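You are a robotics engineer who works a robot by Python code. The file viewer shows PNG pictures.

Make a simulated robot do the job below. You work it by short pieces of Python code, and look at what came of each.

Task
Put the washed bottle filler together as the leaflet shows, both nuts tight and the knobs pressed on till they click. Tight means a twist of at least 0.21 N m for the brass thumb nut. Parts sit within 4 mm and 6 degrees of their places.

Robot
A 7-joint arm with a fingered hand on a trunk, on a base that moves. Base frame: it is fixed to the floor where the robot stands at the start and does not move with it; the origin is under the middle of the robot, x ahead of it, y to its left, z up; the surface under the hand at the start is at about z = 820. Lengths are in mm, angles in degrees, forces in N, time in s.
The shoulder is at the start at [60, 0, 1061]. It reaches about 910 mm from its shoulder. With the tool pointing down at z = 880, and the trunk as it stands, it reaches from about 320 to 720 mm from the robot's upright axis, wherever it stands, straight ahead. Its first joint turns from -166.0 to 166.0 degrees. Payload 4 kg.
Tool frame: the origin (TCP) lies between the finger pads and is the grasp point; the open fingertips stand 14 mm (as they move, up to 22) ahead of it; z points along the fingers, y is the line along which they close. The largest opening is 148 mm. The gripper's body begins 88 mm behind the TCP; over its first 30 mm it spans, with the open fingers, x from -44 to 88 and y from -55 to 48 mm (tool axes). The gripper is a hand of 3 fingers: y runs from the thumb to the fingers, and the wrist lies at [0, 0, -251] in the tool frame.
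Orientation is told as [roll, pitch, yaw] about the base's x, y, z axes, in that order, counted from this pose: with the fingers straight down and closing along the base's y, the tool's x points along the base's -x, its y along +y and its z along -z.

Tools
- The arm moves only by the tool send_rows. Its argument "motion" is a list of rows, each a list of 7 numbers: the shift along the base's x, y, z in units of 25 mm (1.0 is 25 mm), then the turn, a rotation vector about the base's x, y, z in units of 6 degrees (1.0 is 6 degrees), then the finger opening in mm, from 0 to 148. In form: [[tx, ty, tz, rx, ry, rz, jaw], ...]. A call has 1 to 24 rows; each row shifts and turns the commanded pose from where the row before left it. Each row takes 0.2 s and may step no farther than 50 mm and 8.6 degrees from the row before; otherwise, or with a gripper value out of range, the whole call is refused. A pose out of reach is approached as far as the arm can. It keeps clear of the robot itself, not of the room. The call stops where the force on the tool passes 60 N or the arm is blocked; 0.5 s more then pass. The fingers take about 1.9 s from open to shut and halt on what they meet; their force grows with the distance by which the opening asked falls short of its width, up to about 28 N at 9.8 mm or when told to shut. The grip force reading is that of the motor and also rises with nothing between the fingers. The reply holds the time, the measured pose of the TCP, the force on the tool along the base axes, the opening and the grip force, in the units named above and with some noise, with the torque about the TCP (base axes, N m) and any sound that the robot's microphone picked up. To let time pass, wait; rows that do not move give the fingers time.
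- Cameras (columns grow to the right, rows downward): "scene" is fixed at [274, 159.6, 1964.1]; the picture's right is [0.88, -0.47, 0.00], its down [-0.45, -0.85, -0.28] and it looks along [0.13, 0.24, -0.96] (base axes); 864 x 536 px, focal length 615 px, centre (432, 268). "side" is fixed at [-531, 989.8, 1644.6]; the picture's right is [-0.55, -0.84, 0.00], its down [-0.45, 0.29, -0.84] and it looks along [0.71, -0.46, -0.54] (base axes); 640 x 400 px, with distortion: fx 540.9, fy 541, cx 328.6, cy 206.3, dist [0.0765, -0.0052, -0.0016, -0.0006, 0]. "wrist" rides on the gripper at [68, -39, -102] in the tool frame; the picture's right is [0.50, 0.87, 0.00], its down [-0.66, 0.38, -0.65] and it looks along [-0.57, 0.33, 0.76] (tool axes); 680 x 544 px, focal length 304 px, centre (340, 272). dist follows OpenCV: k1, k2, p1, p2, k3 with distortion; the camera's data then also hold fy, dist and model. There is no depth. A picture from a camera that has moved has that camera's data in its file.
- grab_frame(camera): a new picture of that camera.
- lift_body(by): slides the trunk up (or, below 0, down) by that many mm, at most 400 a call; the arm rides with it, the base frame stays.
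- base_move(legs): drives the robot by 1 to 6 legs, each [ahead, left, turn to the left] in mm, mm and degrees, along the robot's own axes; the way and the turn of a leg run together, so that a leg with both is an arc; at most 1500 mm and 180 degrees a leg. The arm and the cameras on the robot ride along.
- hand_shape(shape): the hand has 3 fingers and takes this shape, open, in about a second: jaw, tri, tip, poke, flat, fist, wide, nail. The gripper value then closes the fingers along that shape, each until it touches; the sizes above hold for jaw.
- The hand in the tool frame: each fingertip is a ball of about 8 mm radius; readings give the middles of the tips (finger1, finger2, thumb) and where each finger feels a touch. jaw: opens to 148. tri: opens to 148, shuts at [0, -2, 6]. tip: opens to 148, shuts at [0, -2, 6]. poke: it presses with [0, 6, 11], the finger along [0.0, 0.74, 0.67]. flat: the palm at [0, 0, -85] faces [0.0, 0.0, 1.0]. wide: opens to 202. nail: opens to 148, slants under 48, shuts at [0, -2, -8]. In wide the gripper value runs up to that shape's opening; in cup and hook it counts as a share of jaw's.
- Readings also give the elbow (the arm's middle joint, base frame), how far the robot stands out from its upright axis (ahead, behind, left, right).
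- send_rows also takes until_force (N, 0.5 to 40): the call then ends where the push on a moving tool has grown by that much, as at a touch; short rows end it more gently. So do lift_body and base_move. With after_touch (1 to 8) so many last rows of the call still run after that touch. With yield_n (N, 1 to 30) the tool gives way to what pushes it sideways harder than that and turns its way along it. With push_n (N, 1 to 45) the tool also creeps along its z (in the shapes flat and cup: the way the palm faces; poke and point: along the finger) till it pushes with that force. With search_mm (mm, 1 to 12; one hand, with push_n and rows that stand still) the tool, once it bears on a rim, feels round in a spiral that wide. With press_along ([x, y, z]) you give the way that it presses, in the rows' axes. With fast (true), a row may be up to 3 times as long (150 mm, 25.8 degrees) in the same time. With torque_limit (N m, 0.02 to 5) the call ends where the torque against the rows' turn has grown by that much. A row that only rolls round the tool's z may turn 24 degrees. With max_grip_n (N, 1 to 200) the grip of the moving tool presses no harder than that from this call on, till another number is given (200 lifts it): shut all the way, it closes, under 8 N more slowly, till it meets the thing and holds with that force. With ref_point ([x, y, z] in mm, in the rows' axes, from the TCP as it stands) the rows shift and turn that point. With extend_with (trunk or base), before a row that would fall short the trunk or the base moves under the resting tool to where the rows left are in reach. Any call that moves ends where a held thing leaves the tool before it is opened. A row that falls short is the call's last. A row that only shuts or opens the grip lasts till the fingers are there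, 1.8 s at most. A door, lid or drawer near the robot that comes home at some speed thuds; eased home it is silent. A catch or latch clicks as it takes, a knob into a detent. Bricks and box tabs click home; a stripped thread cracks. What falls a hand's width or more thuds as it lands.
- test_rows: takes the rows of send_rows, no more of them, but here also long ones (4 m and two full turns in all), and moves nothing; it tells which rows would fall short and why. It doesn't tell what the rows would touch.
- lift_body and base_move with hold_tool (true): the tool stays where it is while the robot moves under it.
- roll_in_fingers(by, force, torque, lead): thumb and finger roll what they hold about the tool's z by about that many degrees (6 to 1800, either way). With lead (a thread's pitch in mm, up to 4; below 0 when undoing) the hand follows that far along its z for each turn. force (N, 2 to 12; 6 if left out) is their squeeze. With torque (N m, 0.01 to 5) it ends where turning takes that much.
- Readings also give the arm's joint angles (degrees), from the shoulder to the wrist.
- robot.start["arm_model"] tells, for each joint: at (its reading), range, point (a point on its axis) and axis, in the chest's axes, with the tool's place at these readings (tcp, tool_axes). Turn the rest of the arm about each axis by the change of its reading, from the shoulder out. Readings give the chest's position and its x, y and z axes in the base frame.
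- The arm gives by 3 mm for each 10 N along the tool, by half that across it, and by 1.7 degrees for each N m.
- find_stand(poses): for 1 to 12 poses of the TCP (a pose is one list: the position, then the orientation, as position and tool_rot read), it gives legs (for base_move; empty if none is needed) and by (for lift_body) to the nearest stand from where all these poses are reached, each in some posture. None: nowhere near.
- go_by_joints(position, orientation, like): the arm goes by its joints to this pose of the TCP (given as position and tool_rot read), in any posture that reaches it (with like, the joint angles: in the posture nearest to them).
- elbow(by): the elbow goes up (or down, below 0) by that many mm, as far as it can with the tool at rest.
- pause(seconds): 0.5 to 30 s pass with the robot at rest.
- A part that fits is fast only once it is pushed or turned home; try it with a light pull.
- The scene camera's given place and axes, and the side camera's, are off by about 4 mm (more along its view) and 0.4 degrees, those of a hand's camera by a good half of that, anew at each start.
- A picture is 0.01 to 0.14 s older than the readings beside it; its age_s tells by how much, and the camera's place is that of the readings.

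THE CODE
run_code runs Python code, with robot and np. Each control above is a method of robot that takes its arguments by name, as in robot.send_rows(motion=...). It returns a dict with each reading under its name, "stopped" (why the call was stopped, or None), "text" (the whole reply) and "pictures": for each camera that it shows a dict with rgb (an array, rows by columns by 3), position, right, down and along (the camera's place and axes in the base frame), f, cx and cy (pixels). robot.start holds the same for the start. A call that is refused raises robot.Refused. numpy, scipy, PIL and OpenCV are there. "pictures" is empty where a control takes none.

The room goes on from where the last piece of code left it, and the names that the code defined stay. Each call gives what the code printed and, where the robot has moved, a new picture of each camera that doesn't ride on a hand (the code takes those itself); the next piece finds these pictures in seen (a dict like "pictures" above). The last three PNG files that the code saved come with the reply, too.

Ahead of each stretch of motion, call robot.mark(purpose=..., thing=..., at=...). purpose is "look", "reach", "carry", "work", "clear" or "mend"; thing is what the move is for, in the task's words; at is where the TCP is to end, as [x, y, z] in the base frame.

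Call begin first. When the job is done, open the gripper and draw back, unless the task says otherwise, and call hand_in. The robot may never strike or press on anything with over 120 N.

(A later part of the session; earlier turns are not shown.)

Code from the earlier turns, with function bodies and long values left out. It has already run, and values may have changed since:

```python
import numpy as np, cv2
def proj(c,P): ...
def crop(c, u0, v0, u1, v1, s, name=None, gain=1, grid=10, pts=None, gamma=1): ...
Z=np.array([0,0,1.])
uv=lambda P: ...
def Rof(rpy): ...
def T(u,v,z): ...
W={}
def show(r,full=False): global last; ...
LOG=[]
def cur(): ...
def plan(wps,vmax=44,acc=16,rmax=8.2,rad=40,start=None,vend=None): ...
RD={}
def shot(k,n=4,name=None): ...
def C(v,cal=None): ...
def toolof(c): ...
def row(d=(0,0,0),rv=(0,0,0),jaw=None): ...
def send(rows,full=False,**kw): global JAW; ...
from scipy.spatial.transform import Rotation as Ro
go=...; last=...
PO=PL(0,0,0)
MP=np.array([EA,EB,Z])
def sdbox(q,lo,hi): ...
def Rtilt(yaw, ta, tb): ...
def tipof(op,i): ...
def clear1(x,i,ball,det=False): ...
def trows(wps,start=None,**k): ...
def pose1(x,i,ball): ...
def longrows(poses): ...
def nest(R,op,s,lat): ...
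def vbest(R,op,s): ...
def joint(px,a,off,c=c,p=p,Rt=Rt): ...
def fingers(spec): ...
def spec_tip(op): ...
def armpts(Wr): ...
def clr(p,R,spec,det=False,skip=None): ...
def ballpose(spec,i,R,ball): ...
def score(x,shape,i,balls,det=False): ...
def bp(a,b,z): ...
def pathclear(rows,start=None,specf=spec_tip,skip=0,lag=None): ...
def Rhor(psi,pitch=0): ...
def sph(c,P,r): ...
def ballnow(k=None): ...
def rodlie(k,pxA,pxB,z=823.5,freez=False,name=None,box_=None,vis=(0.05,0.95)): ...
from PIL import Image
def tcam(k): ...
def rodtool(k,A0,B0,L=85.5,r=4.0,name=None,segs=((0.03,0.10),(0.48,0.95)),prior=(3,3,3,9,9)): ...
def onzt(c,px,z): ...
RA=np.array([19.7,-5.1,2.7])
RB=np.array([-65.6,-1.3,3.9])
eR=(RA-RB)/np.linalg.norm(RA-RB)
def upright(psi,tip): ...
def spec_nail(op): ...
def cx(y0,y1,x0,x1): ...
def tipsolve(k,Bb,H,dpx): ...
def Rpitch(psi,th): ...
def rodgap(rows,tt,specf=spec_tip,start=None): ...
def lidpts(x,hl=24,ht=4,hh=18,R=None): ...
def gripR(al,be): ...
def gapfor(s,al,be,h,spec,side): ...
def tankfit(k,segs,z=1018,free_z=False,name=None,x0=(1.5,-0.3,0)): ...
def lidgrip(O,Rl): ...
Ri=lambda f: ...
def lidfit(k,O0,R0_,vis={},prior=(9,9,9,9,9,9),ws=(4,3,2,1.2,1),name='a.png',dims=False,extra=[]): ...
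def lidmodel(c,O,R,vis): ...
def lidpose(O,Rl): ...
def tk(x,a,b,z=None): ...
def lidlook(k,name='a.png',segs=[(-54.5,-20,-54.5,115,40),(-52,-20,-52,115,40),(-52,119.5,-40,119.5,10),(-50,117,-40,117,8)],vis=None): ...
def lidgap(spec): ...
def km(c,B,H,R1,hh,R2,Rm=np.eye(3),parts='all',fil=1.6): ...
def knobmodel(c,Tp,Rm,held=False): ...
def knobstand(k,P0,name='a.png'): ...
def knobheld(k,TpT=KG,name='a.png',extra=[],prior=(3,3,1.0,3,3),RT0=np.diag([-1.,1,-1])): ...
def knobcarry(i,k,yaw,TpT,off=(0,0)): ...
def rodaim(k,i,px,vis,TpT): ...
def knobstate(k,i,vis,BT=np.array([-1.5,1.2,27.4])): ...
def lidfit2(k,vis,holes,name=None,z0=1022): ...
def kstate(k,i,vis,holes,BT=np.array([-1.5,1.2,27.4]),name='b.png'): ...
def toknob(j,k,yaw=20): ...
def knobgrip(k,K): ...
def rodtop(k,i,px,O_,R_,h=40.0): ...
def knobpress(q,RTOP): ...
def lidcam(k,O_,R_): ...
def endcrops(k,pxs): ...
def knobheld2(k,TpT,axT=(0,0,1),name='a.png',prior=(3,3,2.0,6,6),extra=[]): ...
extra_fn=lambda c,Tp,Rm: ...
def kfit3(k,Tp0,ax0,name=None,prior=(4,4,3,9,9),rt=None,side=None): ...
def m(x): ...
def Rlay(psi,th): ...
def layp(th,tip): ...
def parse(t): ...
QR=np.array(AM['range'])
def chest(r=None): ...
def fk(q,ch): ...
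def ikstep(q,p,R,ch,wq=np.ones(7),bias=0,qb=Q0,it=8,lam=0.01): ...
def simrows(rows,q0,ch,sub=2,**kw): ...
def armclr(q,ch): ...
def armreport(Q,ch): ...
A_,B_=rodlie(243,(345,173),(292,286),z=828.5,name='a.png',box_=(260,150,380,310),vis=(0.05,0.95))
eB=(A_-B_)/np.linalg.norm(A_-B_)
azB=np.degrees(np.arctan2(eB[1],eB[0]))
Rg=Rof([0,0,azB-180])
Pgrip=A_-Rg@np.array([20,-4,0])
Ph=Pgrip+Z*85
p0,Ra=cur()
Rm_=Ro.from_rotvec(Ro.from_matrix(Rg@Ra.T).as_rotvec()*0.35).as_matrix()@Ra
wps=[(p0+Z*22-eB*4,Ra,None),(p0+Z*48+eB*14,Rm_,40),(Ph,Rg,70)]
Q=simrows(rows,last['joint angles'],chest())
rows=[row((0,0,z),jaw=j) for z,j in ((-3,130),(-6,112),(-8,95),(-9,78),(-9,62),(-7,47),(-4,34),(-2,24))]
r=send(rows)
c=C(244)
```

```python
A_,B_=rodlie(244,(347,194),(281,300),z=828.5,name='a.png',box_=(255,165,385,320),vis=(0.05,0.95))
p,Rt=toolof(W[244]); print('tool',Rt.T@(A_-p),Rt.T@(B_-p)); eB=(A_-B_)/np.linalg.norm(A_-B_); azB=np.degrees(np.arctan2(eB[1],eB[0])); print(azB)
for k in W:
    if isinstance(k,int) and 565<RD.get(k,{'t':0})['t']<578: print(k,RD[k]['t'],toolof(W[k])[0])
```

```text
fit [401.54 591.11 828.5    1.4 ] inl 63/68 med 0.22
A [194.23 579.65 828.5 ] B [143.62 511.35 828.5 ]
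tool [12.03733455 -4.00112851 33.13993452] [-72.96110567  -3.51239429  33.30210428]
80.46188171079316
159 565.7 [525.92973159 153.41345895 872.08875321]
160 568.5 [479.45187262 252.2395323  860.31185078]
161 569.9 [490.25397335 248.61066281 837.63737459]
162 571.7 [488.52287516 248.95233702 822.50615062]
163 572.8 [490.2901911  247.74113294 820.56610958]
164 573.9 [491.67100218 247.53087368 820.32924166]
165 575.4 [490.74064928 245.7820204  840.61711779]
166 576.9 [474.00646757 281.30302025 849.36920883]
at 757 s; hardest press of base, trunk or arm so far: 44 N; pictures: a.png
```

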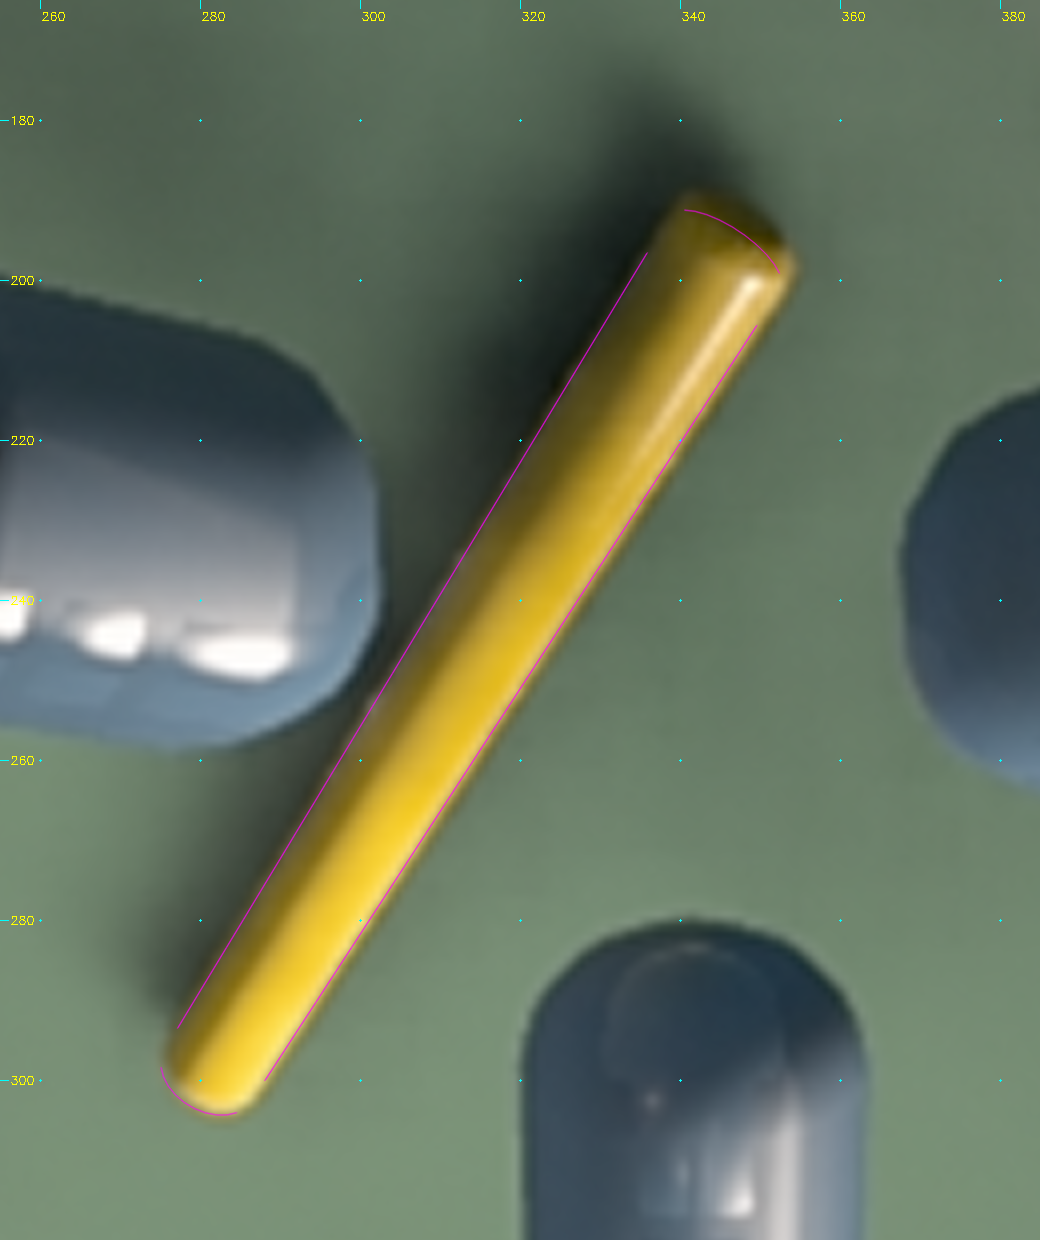

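```python
d=A_-(p+Rt@np.array([19.3,-4,0])); d[2]=830.5-cur()[0][2]; print(d)
p0,_=cur()
r=go([(p0+[d[0],d[1],d[2]*0.5],None,24),(p0+d,None,24)],vmax=14,acc=5,rad=6); assert r is not None and not r['stopped']
r=send([row((0,0,-1.5))]*7,until_force=3); print(r['fingertips'])
shot(245)
a=crop(C(163),250,180,410,360,5,None,grid=20,gamma=0.7); b=crop(C(245),250,180,410,360,5,None,grid=20,gamma=0.7); Image.fromarray(np.hstack([a,b])).save('a.png')
```

```text
[ -1.32018453  -7.20662054 -29.6       ]
t 758.0 stop None pos [409.9, 612.2, 833.4] uv [609.4 414.1 833.4] rot [0.1, -0.1, -99.9] F [0.0, -0.1, 0.1] M [-0.01, 0.0, -0.05] w 24.0 g 0.1
    {"joints allow a turn about the tool's z of": [140.0, -270.0], 'hardest press of base, trunk or arm so far': '44 N', 'stops so far': 1}
t 759.6 stop stopped in row 5: the force on the tool changed by as much as was asked; the commanded pose now lies on the row's line, as far along as the tool got pos [410.0, 611.8, 828.5] uv [609.3 413.7 828.5] rot [0.1, -0.1, -99.9] F [0.1, -0.2, 1.2] M [-0.01, -0.02, 0.0] w 24.1 g 0.0
    {'touch': [None, [-15.2, 8.7, 0.3], None], "joints allow a turn about the tool's z of": [140.0, -270.0], 'hardest press of base, trunk or arm so far': '44 N', 'stops so far': 1, 'stopped in row 5': "the force on the tool changed by as much as was asked; the commanded pose now lies on the row's line, as far along as the tool got"}
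[[17.1, 9.9, -7.9], [-16.8, 9.7, -8.2], [0.3, -20.7, -8.1]]
at 760 s; hardest press of base, trunk or arm so far: 44 N; pictures: scene, side, a.png
```

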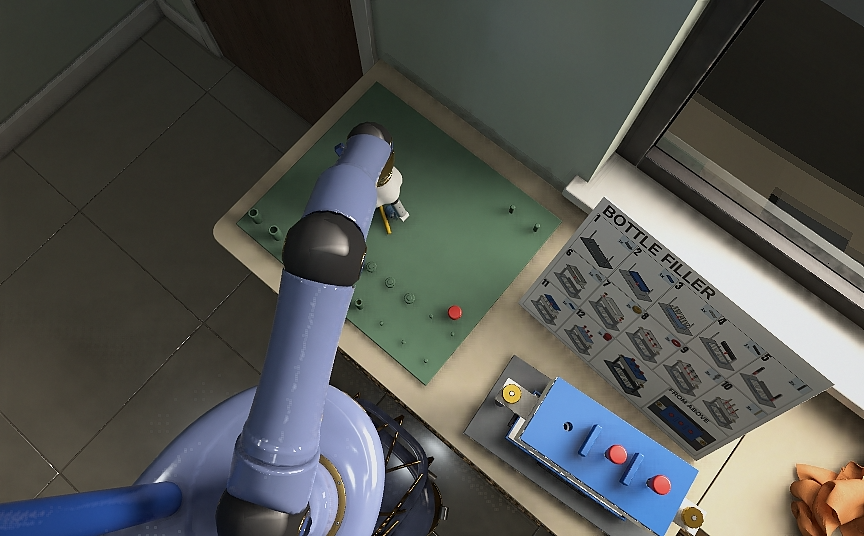

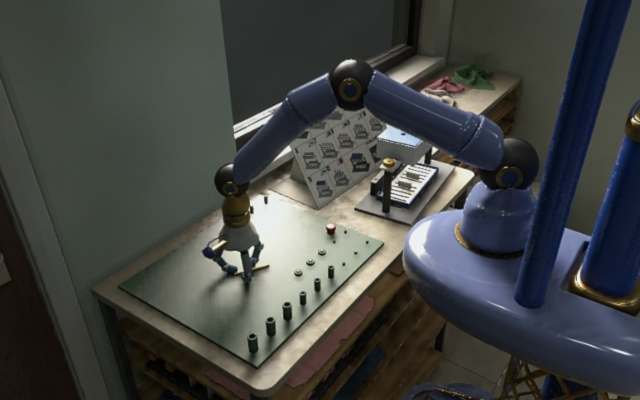

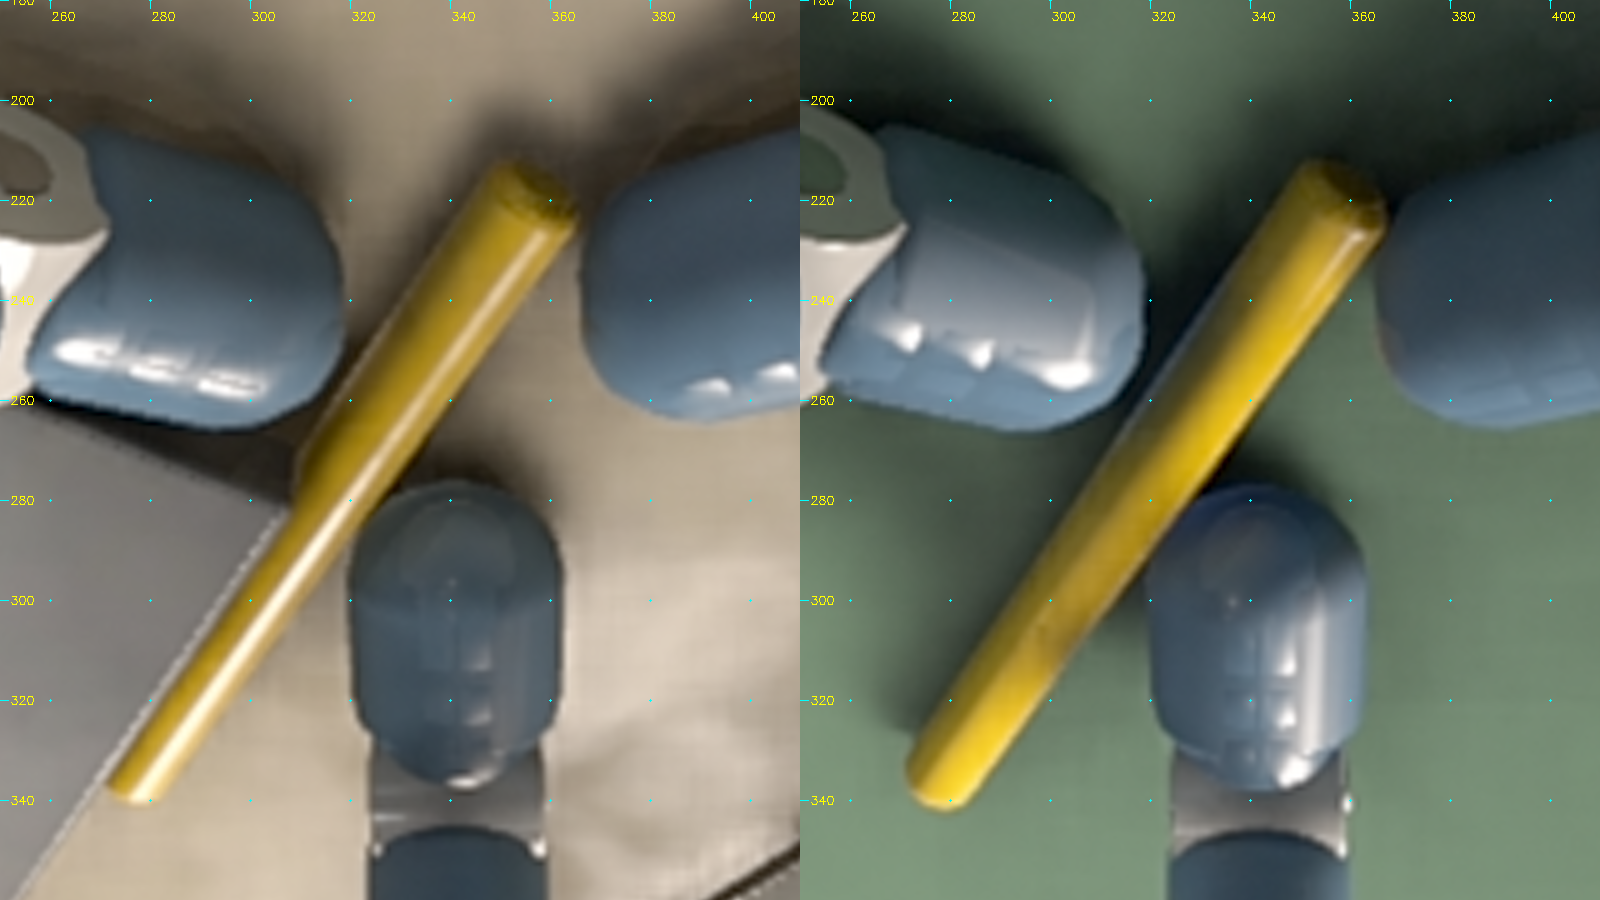

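```python
r=send([row(),row(jaw=0)],push_n=3,max_grip_n=5); print(r['fingertips'])
r=send([row(),row(),row((0,0,4)),row((0,0,8)),row((0,0,8))]); print(r['fingertips'])
shot(246)
a=crop(C(165),250,180,410,360,5,None,grid=20,gamma=0.7); b=crop(C(246),250,180,410,360,5,None,grid=20,gamma=0.7); Image.fromarray(np.hstack([a,b])).save('a.png')
```

```text
t 760.9 stop None pos [411.1, 612.1, 827.8] uv [610.5 413.5 827.8] rot [0.2, 0.0, -99.9] F [1.8, -0.1, 3.9] M [-0.01, 0.01, 0.02] w 7.8 g 0.4
    {'mean force': [0.48, 0.04, 2.81], 'touch': [[6.6, 3.6, -2.3], [-6.3, 2.7, -3.5], [-1.2, -10.1, -5.2]], "joints allow a turn about the tool's z of": [140.0, -270.0], 'hardest press of base, trunk or arm so far': '44 N', 'stops so far': 1}
[[8.1, 5.1, -8.2], [-7.1, 5.5, -8.0], [0.3, -15.8, -8.3]]
t 762.3 stop None pos [411.5, 612.1, 846.2] uv [610.8 413.4 846.2] rot [0.1, 0.0, -99.9] F [0.0, -0.3, -0.6] M [-0.02, 0.01, 0.01] w 6.8 g 4.8
    {'touch': [None, [-2.7, 1.1, -3.6], [-1.3, -8.8, -5.5]], "joints allow a turn about the tool's z of": [140.0, -270.0], 'hardest press of base, trunk or arm so far': '44 N', 'stops so far': 1}
[[7.1, 3.7, -8.3], [-7.3, 3.4, -7.9], [0.2, -15.6, -9.6]]
at 762 s; hardest press of base, trunk or arm so far: 44 N; pictures: scene, side, a.png
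```

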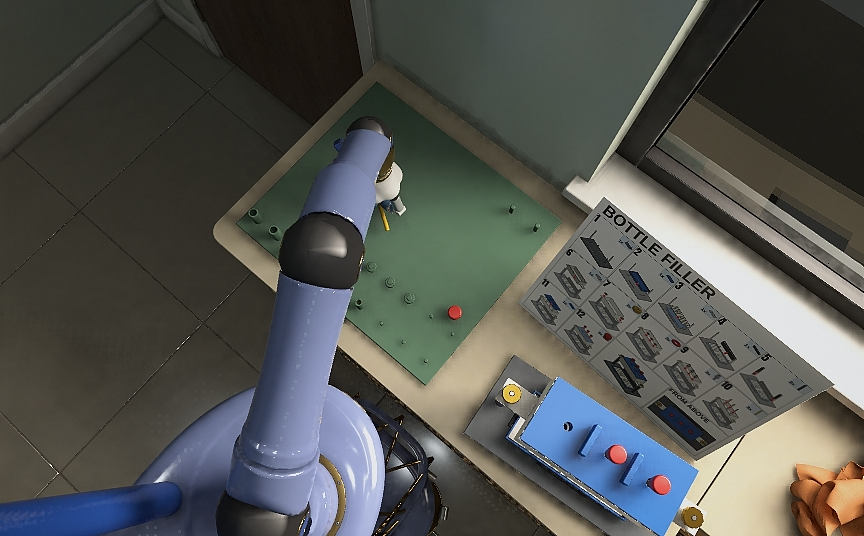

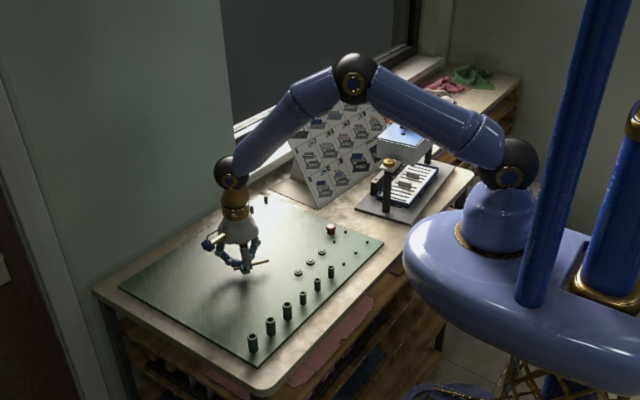

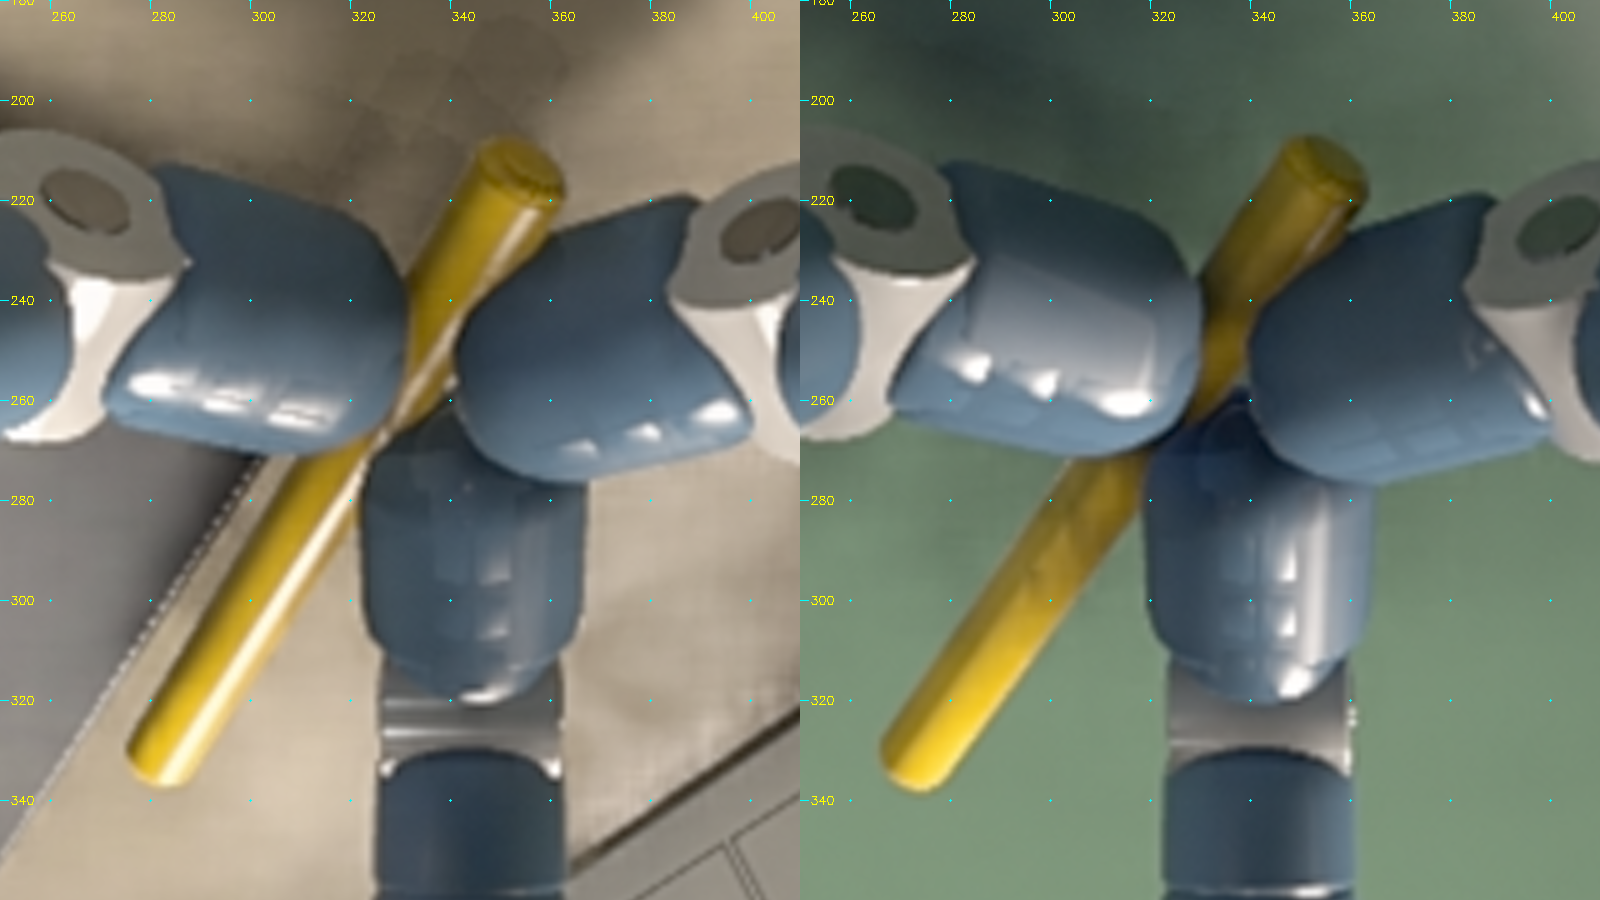

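```python
RA,RB=rodtool(246,np.array([19.9,-5.0,2.7]),np.array([-65.5,-4.5,3.9]),name='a.png'); eR=(RA-RB)/np.linalg.norm(RA-RB)
HOLD=T(428.5,311,853)
def evalpath(wps,q0,ch,vmax=36,acc=9,rad=40,verbose=False,bias=0,dq=0):
    rows=plan(wps,vmax=vmax,acc=acc,rad=rad); Q=simrows(rows,np.array(q0)+dq,ch,sub=1,it=4,bias=bias)
    pp,RR=cur(); err=0; cl=1e9; lim=1e9; rodlow=1e9; handlow=1e9; dj=0; qp=np.array(q0)+dq
    p_0=fk(np.array(q0)+dq,ch)[0]-pp
    for w,q in zip(rows,Q):
        pp=pp+25*np.array(w[:3]); RR=Ro.from_rotvec(np.radians(6*np.array(w[3:6]))).as_matrix()@RR
        d=armclr(q,ch); cl=min(cl,d['tank'],d['knobs'],d['nut']); lim=min(lim,(QR[:,1]-q).min(),(q-QR[:,0]).min()); dj=max(dj,np.abs(q-qp).max()); qp=q
        err=max(err,np.linalg.norm(fk(q,ch)[0]-p_0-pp))
        if verbose: print(q.round(0).astype(int),'tcp',uv(pp).round(0).astype(int),'low end',uv(pp+RR@RB).round(0).astype(int),'E',uv(fk(q,ch)[2][3]).round(0).astype(int),{k:round(v) for k,v in d.items()})
    return len(rows),round(cl),round(lim,1),round(dj,1),round(err,1),Q[-1].round(0)
q0=last['joint angles']; ch=chest(); p0,Ra=cur()
import time; t0=time.time()
for psi in (64,):
    Pe,Re=upright(psi,HOLD+Z*14)
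    print(uv(Pe))
    for (u1,v1,z1,ps1,th1),(u2,v2,z2,ps2,th2) in [((560,390,900,58,85),(470,335,945,62,45)),((520,380,920,58,90),(440,330,950,64,60)),((480,370,930,60,95),(425,330,950,75,55)),((480,370,930,60,90),(440,340,950,90,50)),((560,390,900,30,85),(500,320,945,20,45)),((480,350,930,45,90),(450,320,945,30,50))]:
        wps=[(p0+Z*30,Ra,None),(T(u1,v1,z1),Rpitch(ps1,th1),None),(T(u2,v2,z2),Rpitch(ps2,th2),None),(Pe,Re,None)]
        print((u1,v1,z1,ps1,th1),(u2,v2,z2,ps2,th2),evalpath(wps,q0,ch))
print(time.time()-t0)
```

```text
fit [20.12 -4.23  4.82 -2.1   1.41] inl 68/80 med 0.16
246 A [20.11964362 -4.2314309   4.81530244] B [-65.34339176  -5.837492     2.8813554 ] e [0.99956767 0.01878434 0.02261926]
[430.7 305.1 932.4]
(560, 390, 900, 58, 85) (470, 335, 945, 62, 45) (17, 79, np.float64(0.0), np.float64(16.5), np.float64(21.3), array([109., 118.,  49., 138., -50.,  23.,  -1.]))
(520, 380, 920, 58, 90) (440, 330, 950, 64, 60) (19, 77, np.float64(0.0), np.float64(20.7), np.float64(49.8), array([106., 118.,  49., 138., -42.,  20.,  -8.]))
(480, 370, 930, 60, 95) (425, 330, 950, 75, 55) (20, 77, np.float64(0.0), np.float64(20.1), np.float64(30.9), array([101., 115.,  48., 138., -25.,  17., -23.]))
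(480, 370, 930, 60, 90) (440, 340, 950, 90, 50) (21, 61, np.float64(3.4), np.float64(14.5), np.float64(0.0), array([ 99., 113.,  48., 138., -16.,  16., -33.]))
(560, 390, 900, 30, 85) (500, 320, 945, 20, 45) (20, 65, np.float64(0.0), np.float64(16.0), np.float64(91.0), array([  -2.,   72.,  -17.,  138.,  -77., -115.,   65.]))
(480, 350, 930, 45, 90) (450, 320, 945, 30, 50) (21, 49, np.float64(0.0), np.float64(14.0), np.float64(135.1), array([ 24.,  69.,   3., 138., -87., -90.,  61.]))
0.8850352764129639
at 762 s; hardest press of base, trunk or arm so far: 44 N; pictures: a.png
```

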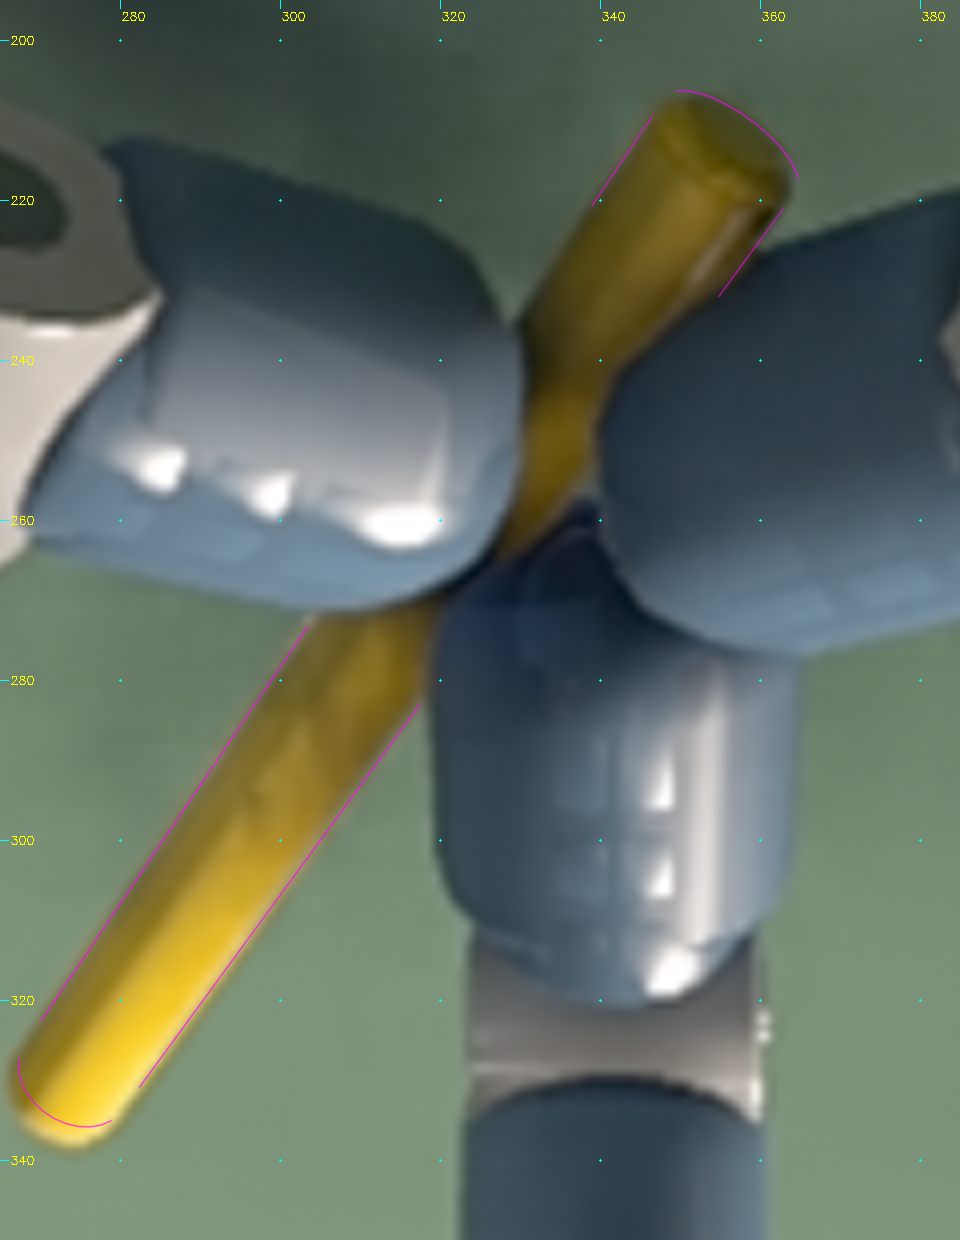

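```python
def mkwps(x):
    Pe,Re=upright(x[0],HOLD+Z*14)
    return [(p0+Z*26,Ra,None),(T(*x[1:4]),Rpitch(x[4],x[5]),None),(T(*x[6:9]),Rpitch(x[9],x[10]),None),(Pe+Z*14,Rpitch(x[11],x[12]),None),(Pe,Re,None)]
def cost(x,verbose=False,bias=0,dq=0):
    rows=plan(mkwps(x),vmax=40,acc=10,rad=[12,50,50,12]); qq=np.array(q0)+dq; Q=simrows(rows,qq,ch,sub=1,it=3,bias=bias)
    pp,RR=cur(); off=fk(qq,ch)[0]-pp; c=len(rows)*1.0; cl=1e9; qp=qq; pen=0
    for i,(w,q) in enumerate(zip(rows,Q)):
        pp=pp+25*np.array(w[:3]); RR=Ro.from_rotvec(np.radians(6*np.array(w[3:6]))).as_matrix()@RR
        pf,Rf,P,A=fk(q,ch); pts=np.array([P[3]+(P[5]-P[3])*t for t in np.linspace(0,1,7)]); q_=(pts-PO)@MP.T
        d=min((sdbox(q_,[-53,-120,964],[56.5,120,1050])-62).min(),(sdbox(q_,[-20,120,815],[20,182,992])-55).min()); cl=min(cl,d)
        lim=min((QR[:,1]-q).min(),(q-QR[:,0]).min()); pen+=max(0,6-lim)*1.0+max(0,q[1]-82)*0.3+max(0,np.abs(q-qp).max()-15)*0.5+np.linalg.norm(pf-off-pp)*0.3; qp=q
        lo=uv(pp+RR@RB); pen+=max(0,(872 if lo[0]<470 else 850)-lo[2])*0.3*(2<i<len(rows)-3)+max(0,lo[2]-940)*0.05+max(0,415-lo[0])*0.1
        if verbose: print(q.round(0).astype(int),'tcp',uv(pp).round(0).astype(int),'low',lo.round(0).astype(int),'E',uv(P[3]).round(0).astype(int),'W',uv(P[5]).round(0).astype(int),round(d))
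    return c+pen+max(0,85-cl)*0.6
rng=np.random.default_rng(1)
lo=np.array([55,440,300,880,0,55,415,280,900,20,15,40,0]); hi=np.array([80,640,480,1000,120,110,600,440,1010,130,75,100,25])
t0=time.time(); S=[]
while time.time()-t0<22:
    x=lo+(hi-lo)*rng.random(len(lo)); S.append((cost(x),x))
S.sort(key=lambda s:s[0]); print(len(S))
for s in S[:6]: print(round(s[0],1),s[1].round(0))
```

```text
224
63.3 [ 72. 557. 470. 935.  15.  69. 491. 378. 939.  68.  33.  84.  21.]
71.6 [ 60. 600. 334. 890. 103. 102. 577. 356. 930.  21.  54.  83.  21.]
78.0 [ 78. 637. 369. 885.  76. 107. 591. 390. 941.  29.  43.  79.  18.]
80.3 [ 68. 595. 442. 979.  35.  68. 533. 364. 962.  44.  34.  85.   9.]
81.5 [ 72. 441. 477. 917.  89. 106. 559. 364. 959.  36.  38.  89.  17.]
84.5 [ 67. 614. 325. 931.  64.  79. 526. 360. 946.  96.  35.  76.  18.]
at 762 s; hardest press of base, trunk or arm so far: 44 N; pictures: none, as the robot has not moved
```

```python
def refine(c,x,tmax):
    t0=time.time(); s=0.12
    while time.time()-t0<tmax:
        y=np.clip(x+(hi-lo)*s*rng.standard_normal(len(x))*(rng.random(len(x))<0.5),lo,hi); cy=cost(y)
        if cy<c: c,x=cy,y; s=min(0.2,s*1.3)
        else: s=max(0.03,s*0.96)
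    return c,x
R2=[refine(*s,12) for s in S[:3]]; R2.sort(key=lambda s:s[0])
for s in R2: print(round(s[0],1),s[1].round(0))
cost(R2[0][1],True)
```

```text
42.4 [ 60. 568. 398. 885.  54.  89. 600. 425. 907.  33.  29.  68.   6.]
48.2 [ 66. 584. 480. 935.   7.  66. 450. 433. 932.  77.  21.  74.  10.]
62.0 [ 62. 579. 340. 886. 108. 110. 600. 365. 924.  23.  52.  81.  24.]
[-22  56   9  79 -11  46  67] tcp [611 413 853] low [571 361 850] E [ 396  272 1304] W [ 609  415 1104] 330
[-22  54  10  80 -11  47  67] tcp [609 413 869] low [569 360 866] E [ 390  269 1315] W [ 607  414 1120] 336
[-22  49   9  88 -10  43  70] tcp [586 405 880] low [544 354 876] E [ 376  264 1338] W [ 584  404 1130] 340
[-21  44   9  98  -9  32  72] tcp [578 403 885] low [534 356 874] E [ 362  252 1362] W [ 554  383 1134] 330
[-20  41  10 105  -8  20  74] tcp [578 405 889] low [533 361 870] E [ 352  242 1377] W [ 529  364 1132] 314
[-18  39  10 112  -6   8  75] tcp [580 408 892] low [536 368 865] E [ 346  235 1385] W [ 506  348 1124] 297
[-17  38  11 117  -6  -4  75] tcp [583 411 895] low [541 376 860] E [ 345  229 1388] W [ 484  334 1113] 279
[-16  39  12 122  -5 -17  76] tcp [587 414 898] low [546 384 856] E [ 349  224 1385] W [ 464  322 1097] 262
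[-14  41  14 126  -6 -30  77] tcp [588 416 901] low [552 391 853] E [ 358  219 1378] W [ 444  310 1078] 246
[-12  43  15 130  -8 -43  77] tcp [587 415 905] low [555 396 851] E [ 371  213 1366] W [ 425  296 1056] 229
[ -8  47  15 133 -13 -57  78] tcp [578 409 910] low [552 396 852] E [ 388  202 1349] W [ 404  275 1032] 206
[ -3  50  14 138 -25 -68  78] tcp [554 392 917] low [532 382 856] E [ 400  178 1336] W [ 385  236 1016] 169
[  2  51  10 142 -40 -75  77] tcp [523 371 925] low [505 362 862] E [ 407  149 1327] W [ 369  191 1007] 130
[  7  54   5 143 -56 -81  75] tcp [492 349 932] low [478 342 868] E [ 412  122 1315] W [356 149 996] 98
[ 11  56   0 143 -71 -86  73] tcp [462 327 939] low [451 323 874] E [ 416   96 1302] W [345 110 984] 73
[ 14  60  -4 142 -83 -90  69] tcp [434 307 944] low [427 306 879] E [ 420   73 1284] W [335  79 970] 55
[ 17  65  -3 141 -83 -94  63] tcp [430 305 938] low [426 308 873] E [ 429   59 1252] W [318  82 947] 59
[ 18  69  -1 141 -82 -96  60] tcp [430 305 934] low [428 310 869] E [ 433   52 1232] W [309  86 933] 56
[ 18  70  -1 140 -82 -97  59] tcp [430 305 932] low [428 311 867] E [ 434   49 1224] W [305  88 927] 56
at 762 s; hardest press of base, trunk or arm so far: 44 N; pictures: none, as the robot has not moved
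```

```python
x=R2[0][1]; wa=[(p0+Z*28,Ra,None),(T(590,412,892),Rpitch(50,76),None),(T(594,420,910),Rpitch(36,26),None)]
rows=plan(wa,vmax=40,acc=10,rad=[12,20])
for bias,dq in ((0,0),(0.005,0),(0,np.array([1,0,2,0,2,0,0]))):
    Q=simrows(rows,np.array(q0)+dq,ch,bias=bias); armreport(Q[-1:],ch)
pp,RR=cur()
for w in rows:
    pp=pp+25*np.array(w[:3]); RR=Ro.from_rotvec(np.radians(6*np.array(w[3:6]))).as_matrix()@RR; print(uv(pp+RR@RB).round(0)[2],end=' ')
print([x[1] for x in pathclear(rows,specf=spec_nail,lag=6)])
robot.mark(purpose='mend',thing='rod',at=[float(v) for v in HOLD+Z*43])
r=go(wa,vmax=40,acc=10,rad=[12,20]); assert r is not None and not r['stopped']
print(r['joint angles'],uv(np.array(r['elbow'])))
shot(247,name='w.png'); crop(C(247),250,180,410,360,6,'a.png',grid=20,gamma=0.7);
```

```text
[ -4  51  22 130  -9 -60  71] tcp [592 422 910] E [ 404  186 1329] table 69 tank 260
[ 21  67  49 130  -3 -57  38] tcp [592 422 910] E [ 429   62 1253] table 69 tank 172
[  2  55  29 130 -11 -60  67] tcp [585 435 912] E [ 414  162 1315] table 68 tank 245
850.0 865.0 872.0 872.0 868.0 865.0 860.0 857.0 854.0 852.0 850.0 850.0 850.0 [33.9, 49.6, 60.7, 66.5, 69.4, 69.5, 69.0, 68.2, 67.3, 65.0, 61.6, 59.6, 58.7]
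t 765.4 stop None pos [393.5, 612.5, 910.3] uv [594.3 420.5 910.3] rot [-0.3, 63.8, -122.2] F [1.1, 0.1, -0.8] M [-0.02, -0.05, 0.03] w 6.8 g 5.2
    {'touch': [None, [-2.1, 0.8, -4.0], [0.1, -8.9, -4.5]], "joints allow a turn about the tool's z of": [200.0, -360.0], 'hardest press of base, trunk or arm so far': '44 N', 'stops so far': 1}
[-3.9, 51.5, 22.0, 130.4, -9.2, -59.7, 71.3] [ 404.8  188.4 1330.6]
at 765 s; hardest press of base, trunk or arm so far: 44 N; pictures: scene, side, w.png, a.png
```

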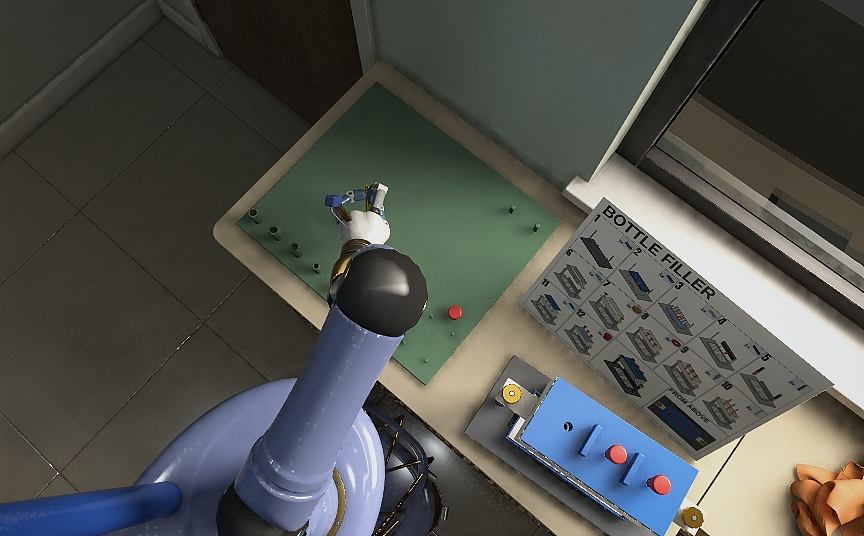

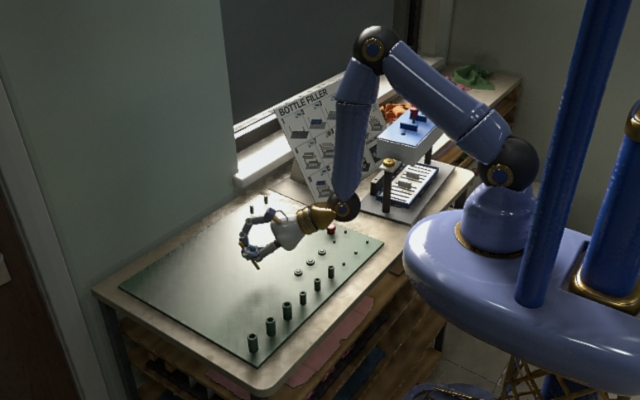

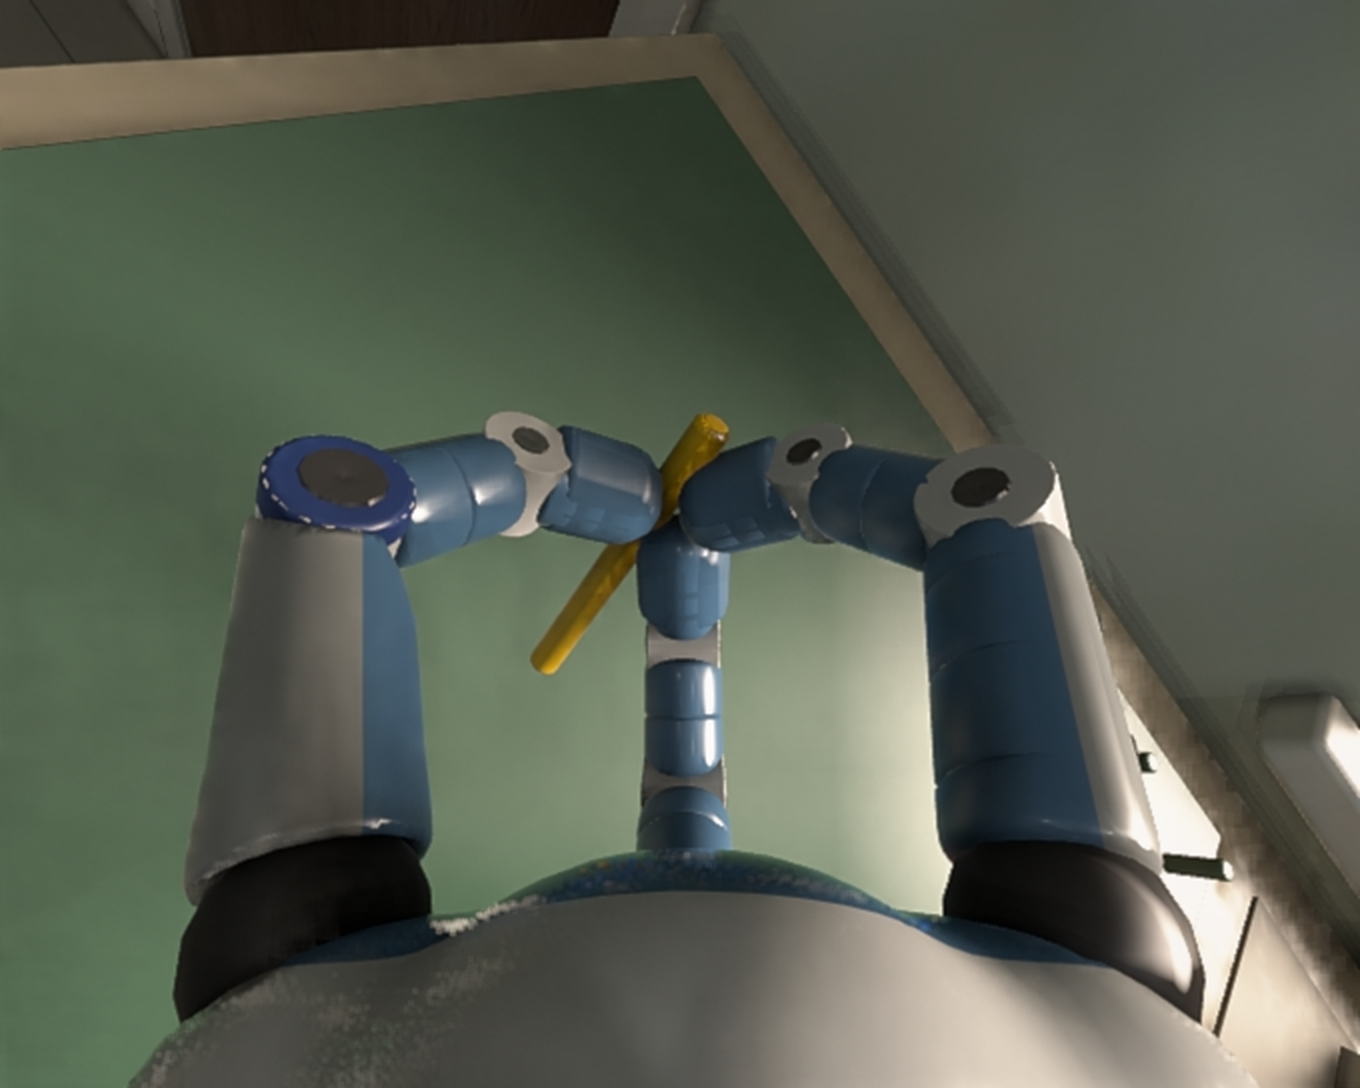

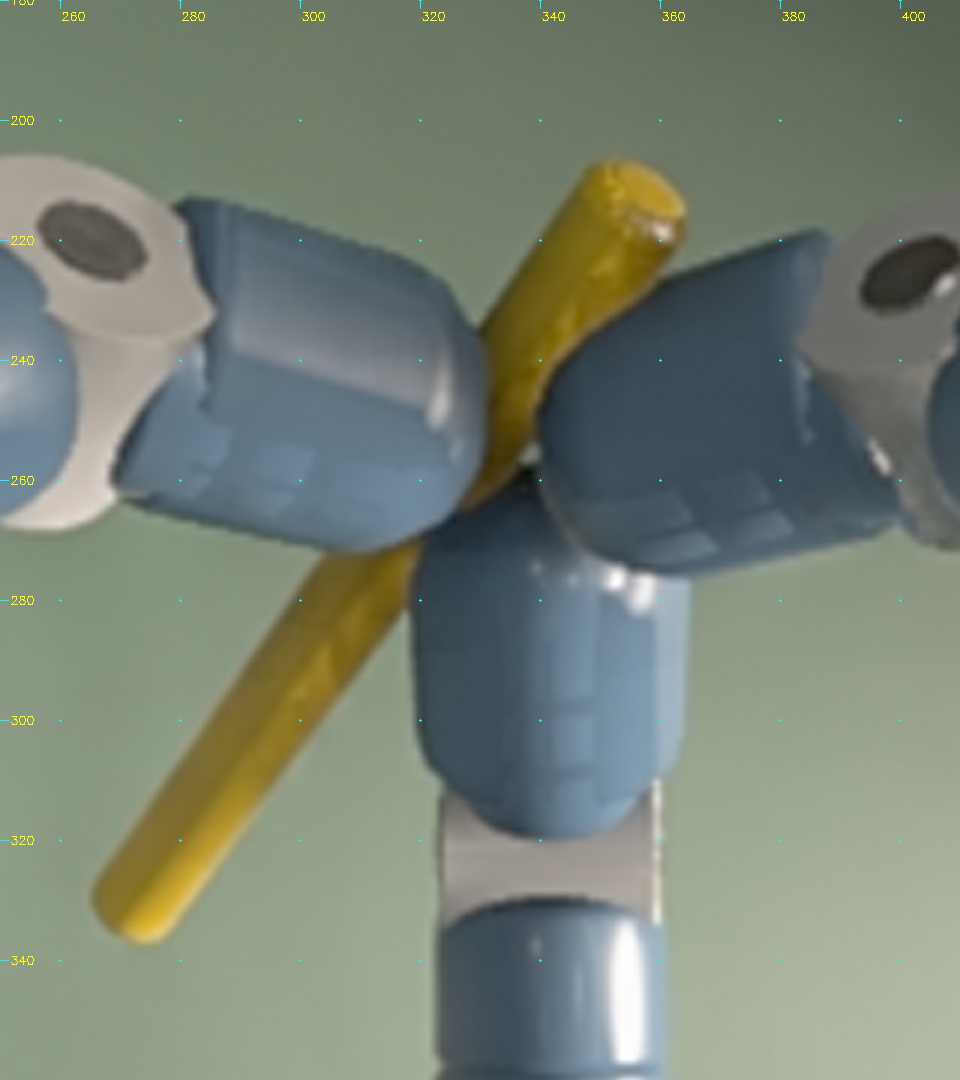

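```python
RA,RB=rodtool(247,np.array([19.9,-4.6,2.7]),np.array([-65.6,-6.0,2.9]),name='a.png',prior=(2,2,1,5,5)); eR=(RA-RB)/np.linalg.norm(RA-RB)
q0=last['joint angles']; ch=chest(); p0,Ra=cur()
for psi,ps3,th3 in ((60,62,7),(64,66,7),(68,70,7),(64,75,10),(56,58,6)):
    Pe,Re=upright(psi,HOLD+Z*14)
    wb=[(Pe+Z*12+(p0-Pe)*0.14,Rpitch(ps3,th3),None),(Pe,Re,None),(Pe-Z*38,Re,None)]
    rows=plan(wb,vmax=36,acc=9,rad=[25,2]); Q=simrows(rows,q0,ch)
    print(psi,ps3,len(rows),'j4max',Q[:,3].max().round(1),'j6',Q[:,5].min().round(),'min clr',{k:round(min(armclr(q,ch)[k] for q in Q)) for k in ('tank','knobs','nut')},Q[-1].round(),uv(fk(Q[-1],ch)[2][3]).round())
```

```text
fit [18.61 -3.21  7.77 -3.62  1.27] inl 70/80 med 0.12
247 A [18.6118998  -3.21435586  7.7713473 ] B [-66.66652438  -6.50779806   2.57580999] e [0.99740847 0.03851979 0.06076652]
60 62 11 j4max 143.2 j6 -96.0 min clr {'tank': 40, 'knobs': 58, 'nut': 21} [ 22.  80.   1. 133. -85. -96.  55.] [ 434.   26. 1170.]
64 66 11 j4max 141.2 j6 -93.0 min clr {'tank': 34, 'knobs': 54, 'nut': 18} [ 24.  78.   2. 131. -88. -93.  58.] [ 430.   18. 1179.]
68 70 11 j4max 139.6 j6 -90.0 min clr {'tank': 28, 'knobs': 50, 'nut': 15} [ 25.  77.   3. 129. -92. -90.  62.] [ 427.   14. 1186.]
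64 75 12 j4max 138.4 j6 -88.0 min clr {'tank': 23, 'knobs': 40, 'nut': 19} [ 28.  79.   5. 131. -91. -88.  58.] [ 419.   -5. 1177.]
56 58 11 j4max 144.8 j6 -101.0 min clr {'tank': 49, 'knobs': 66, 'nut': 26} [  20.   81.    0.  135.  -80. -101.   52.] [ 439.   38. 1161.]
at 765 s; hardest press of base, trunk or arm so far: 44 N; pictures: a.png
```

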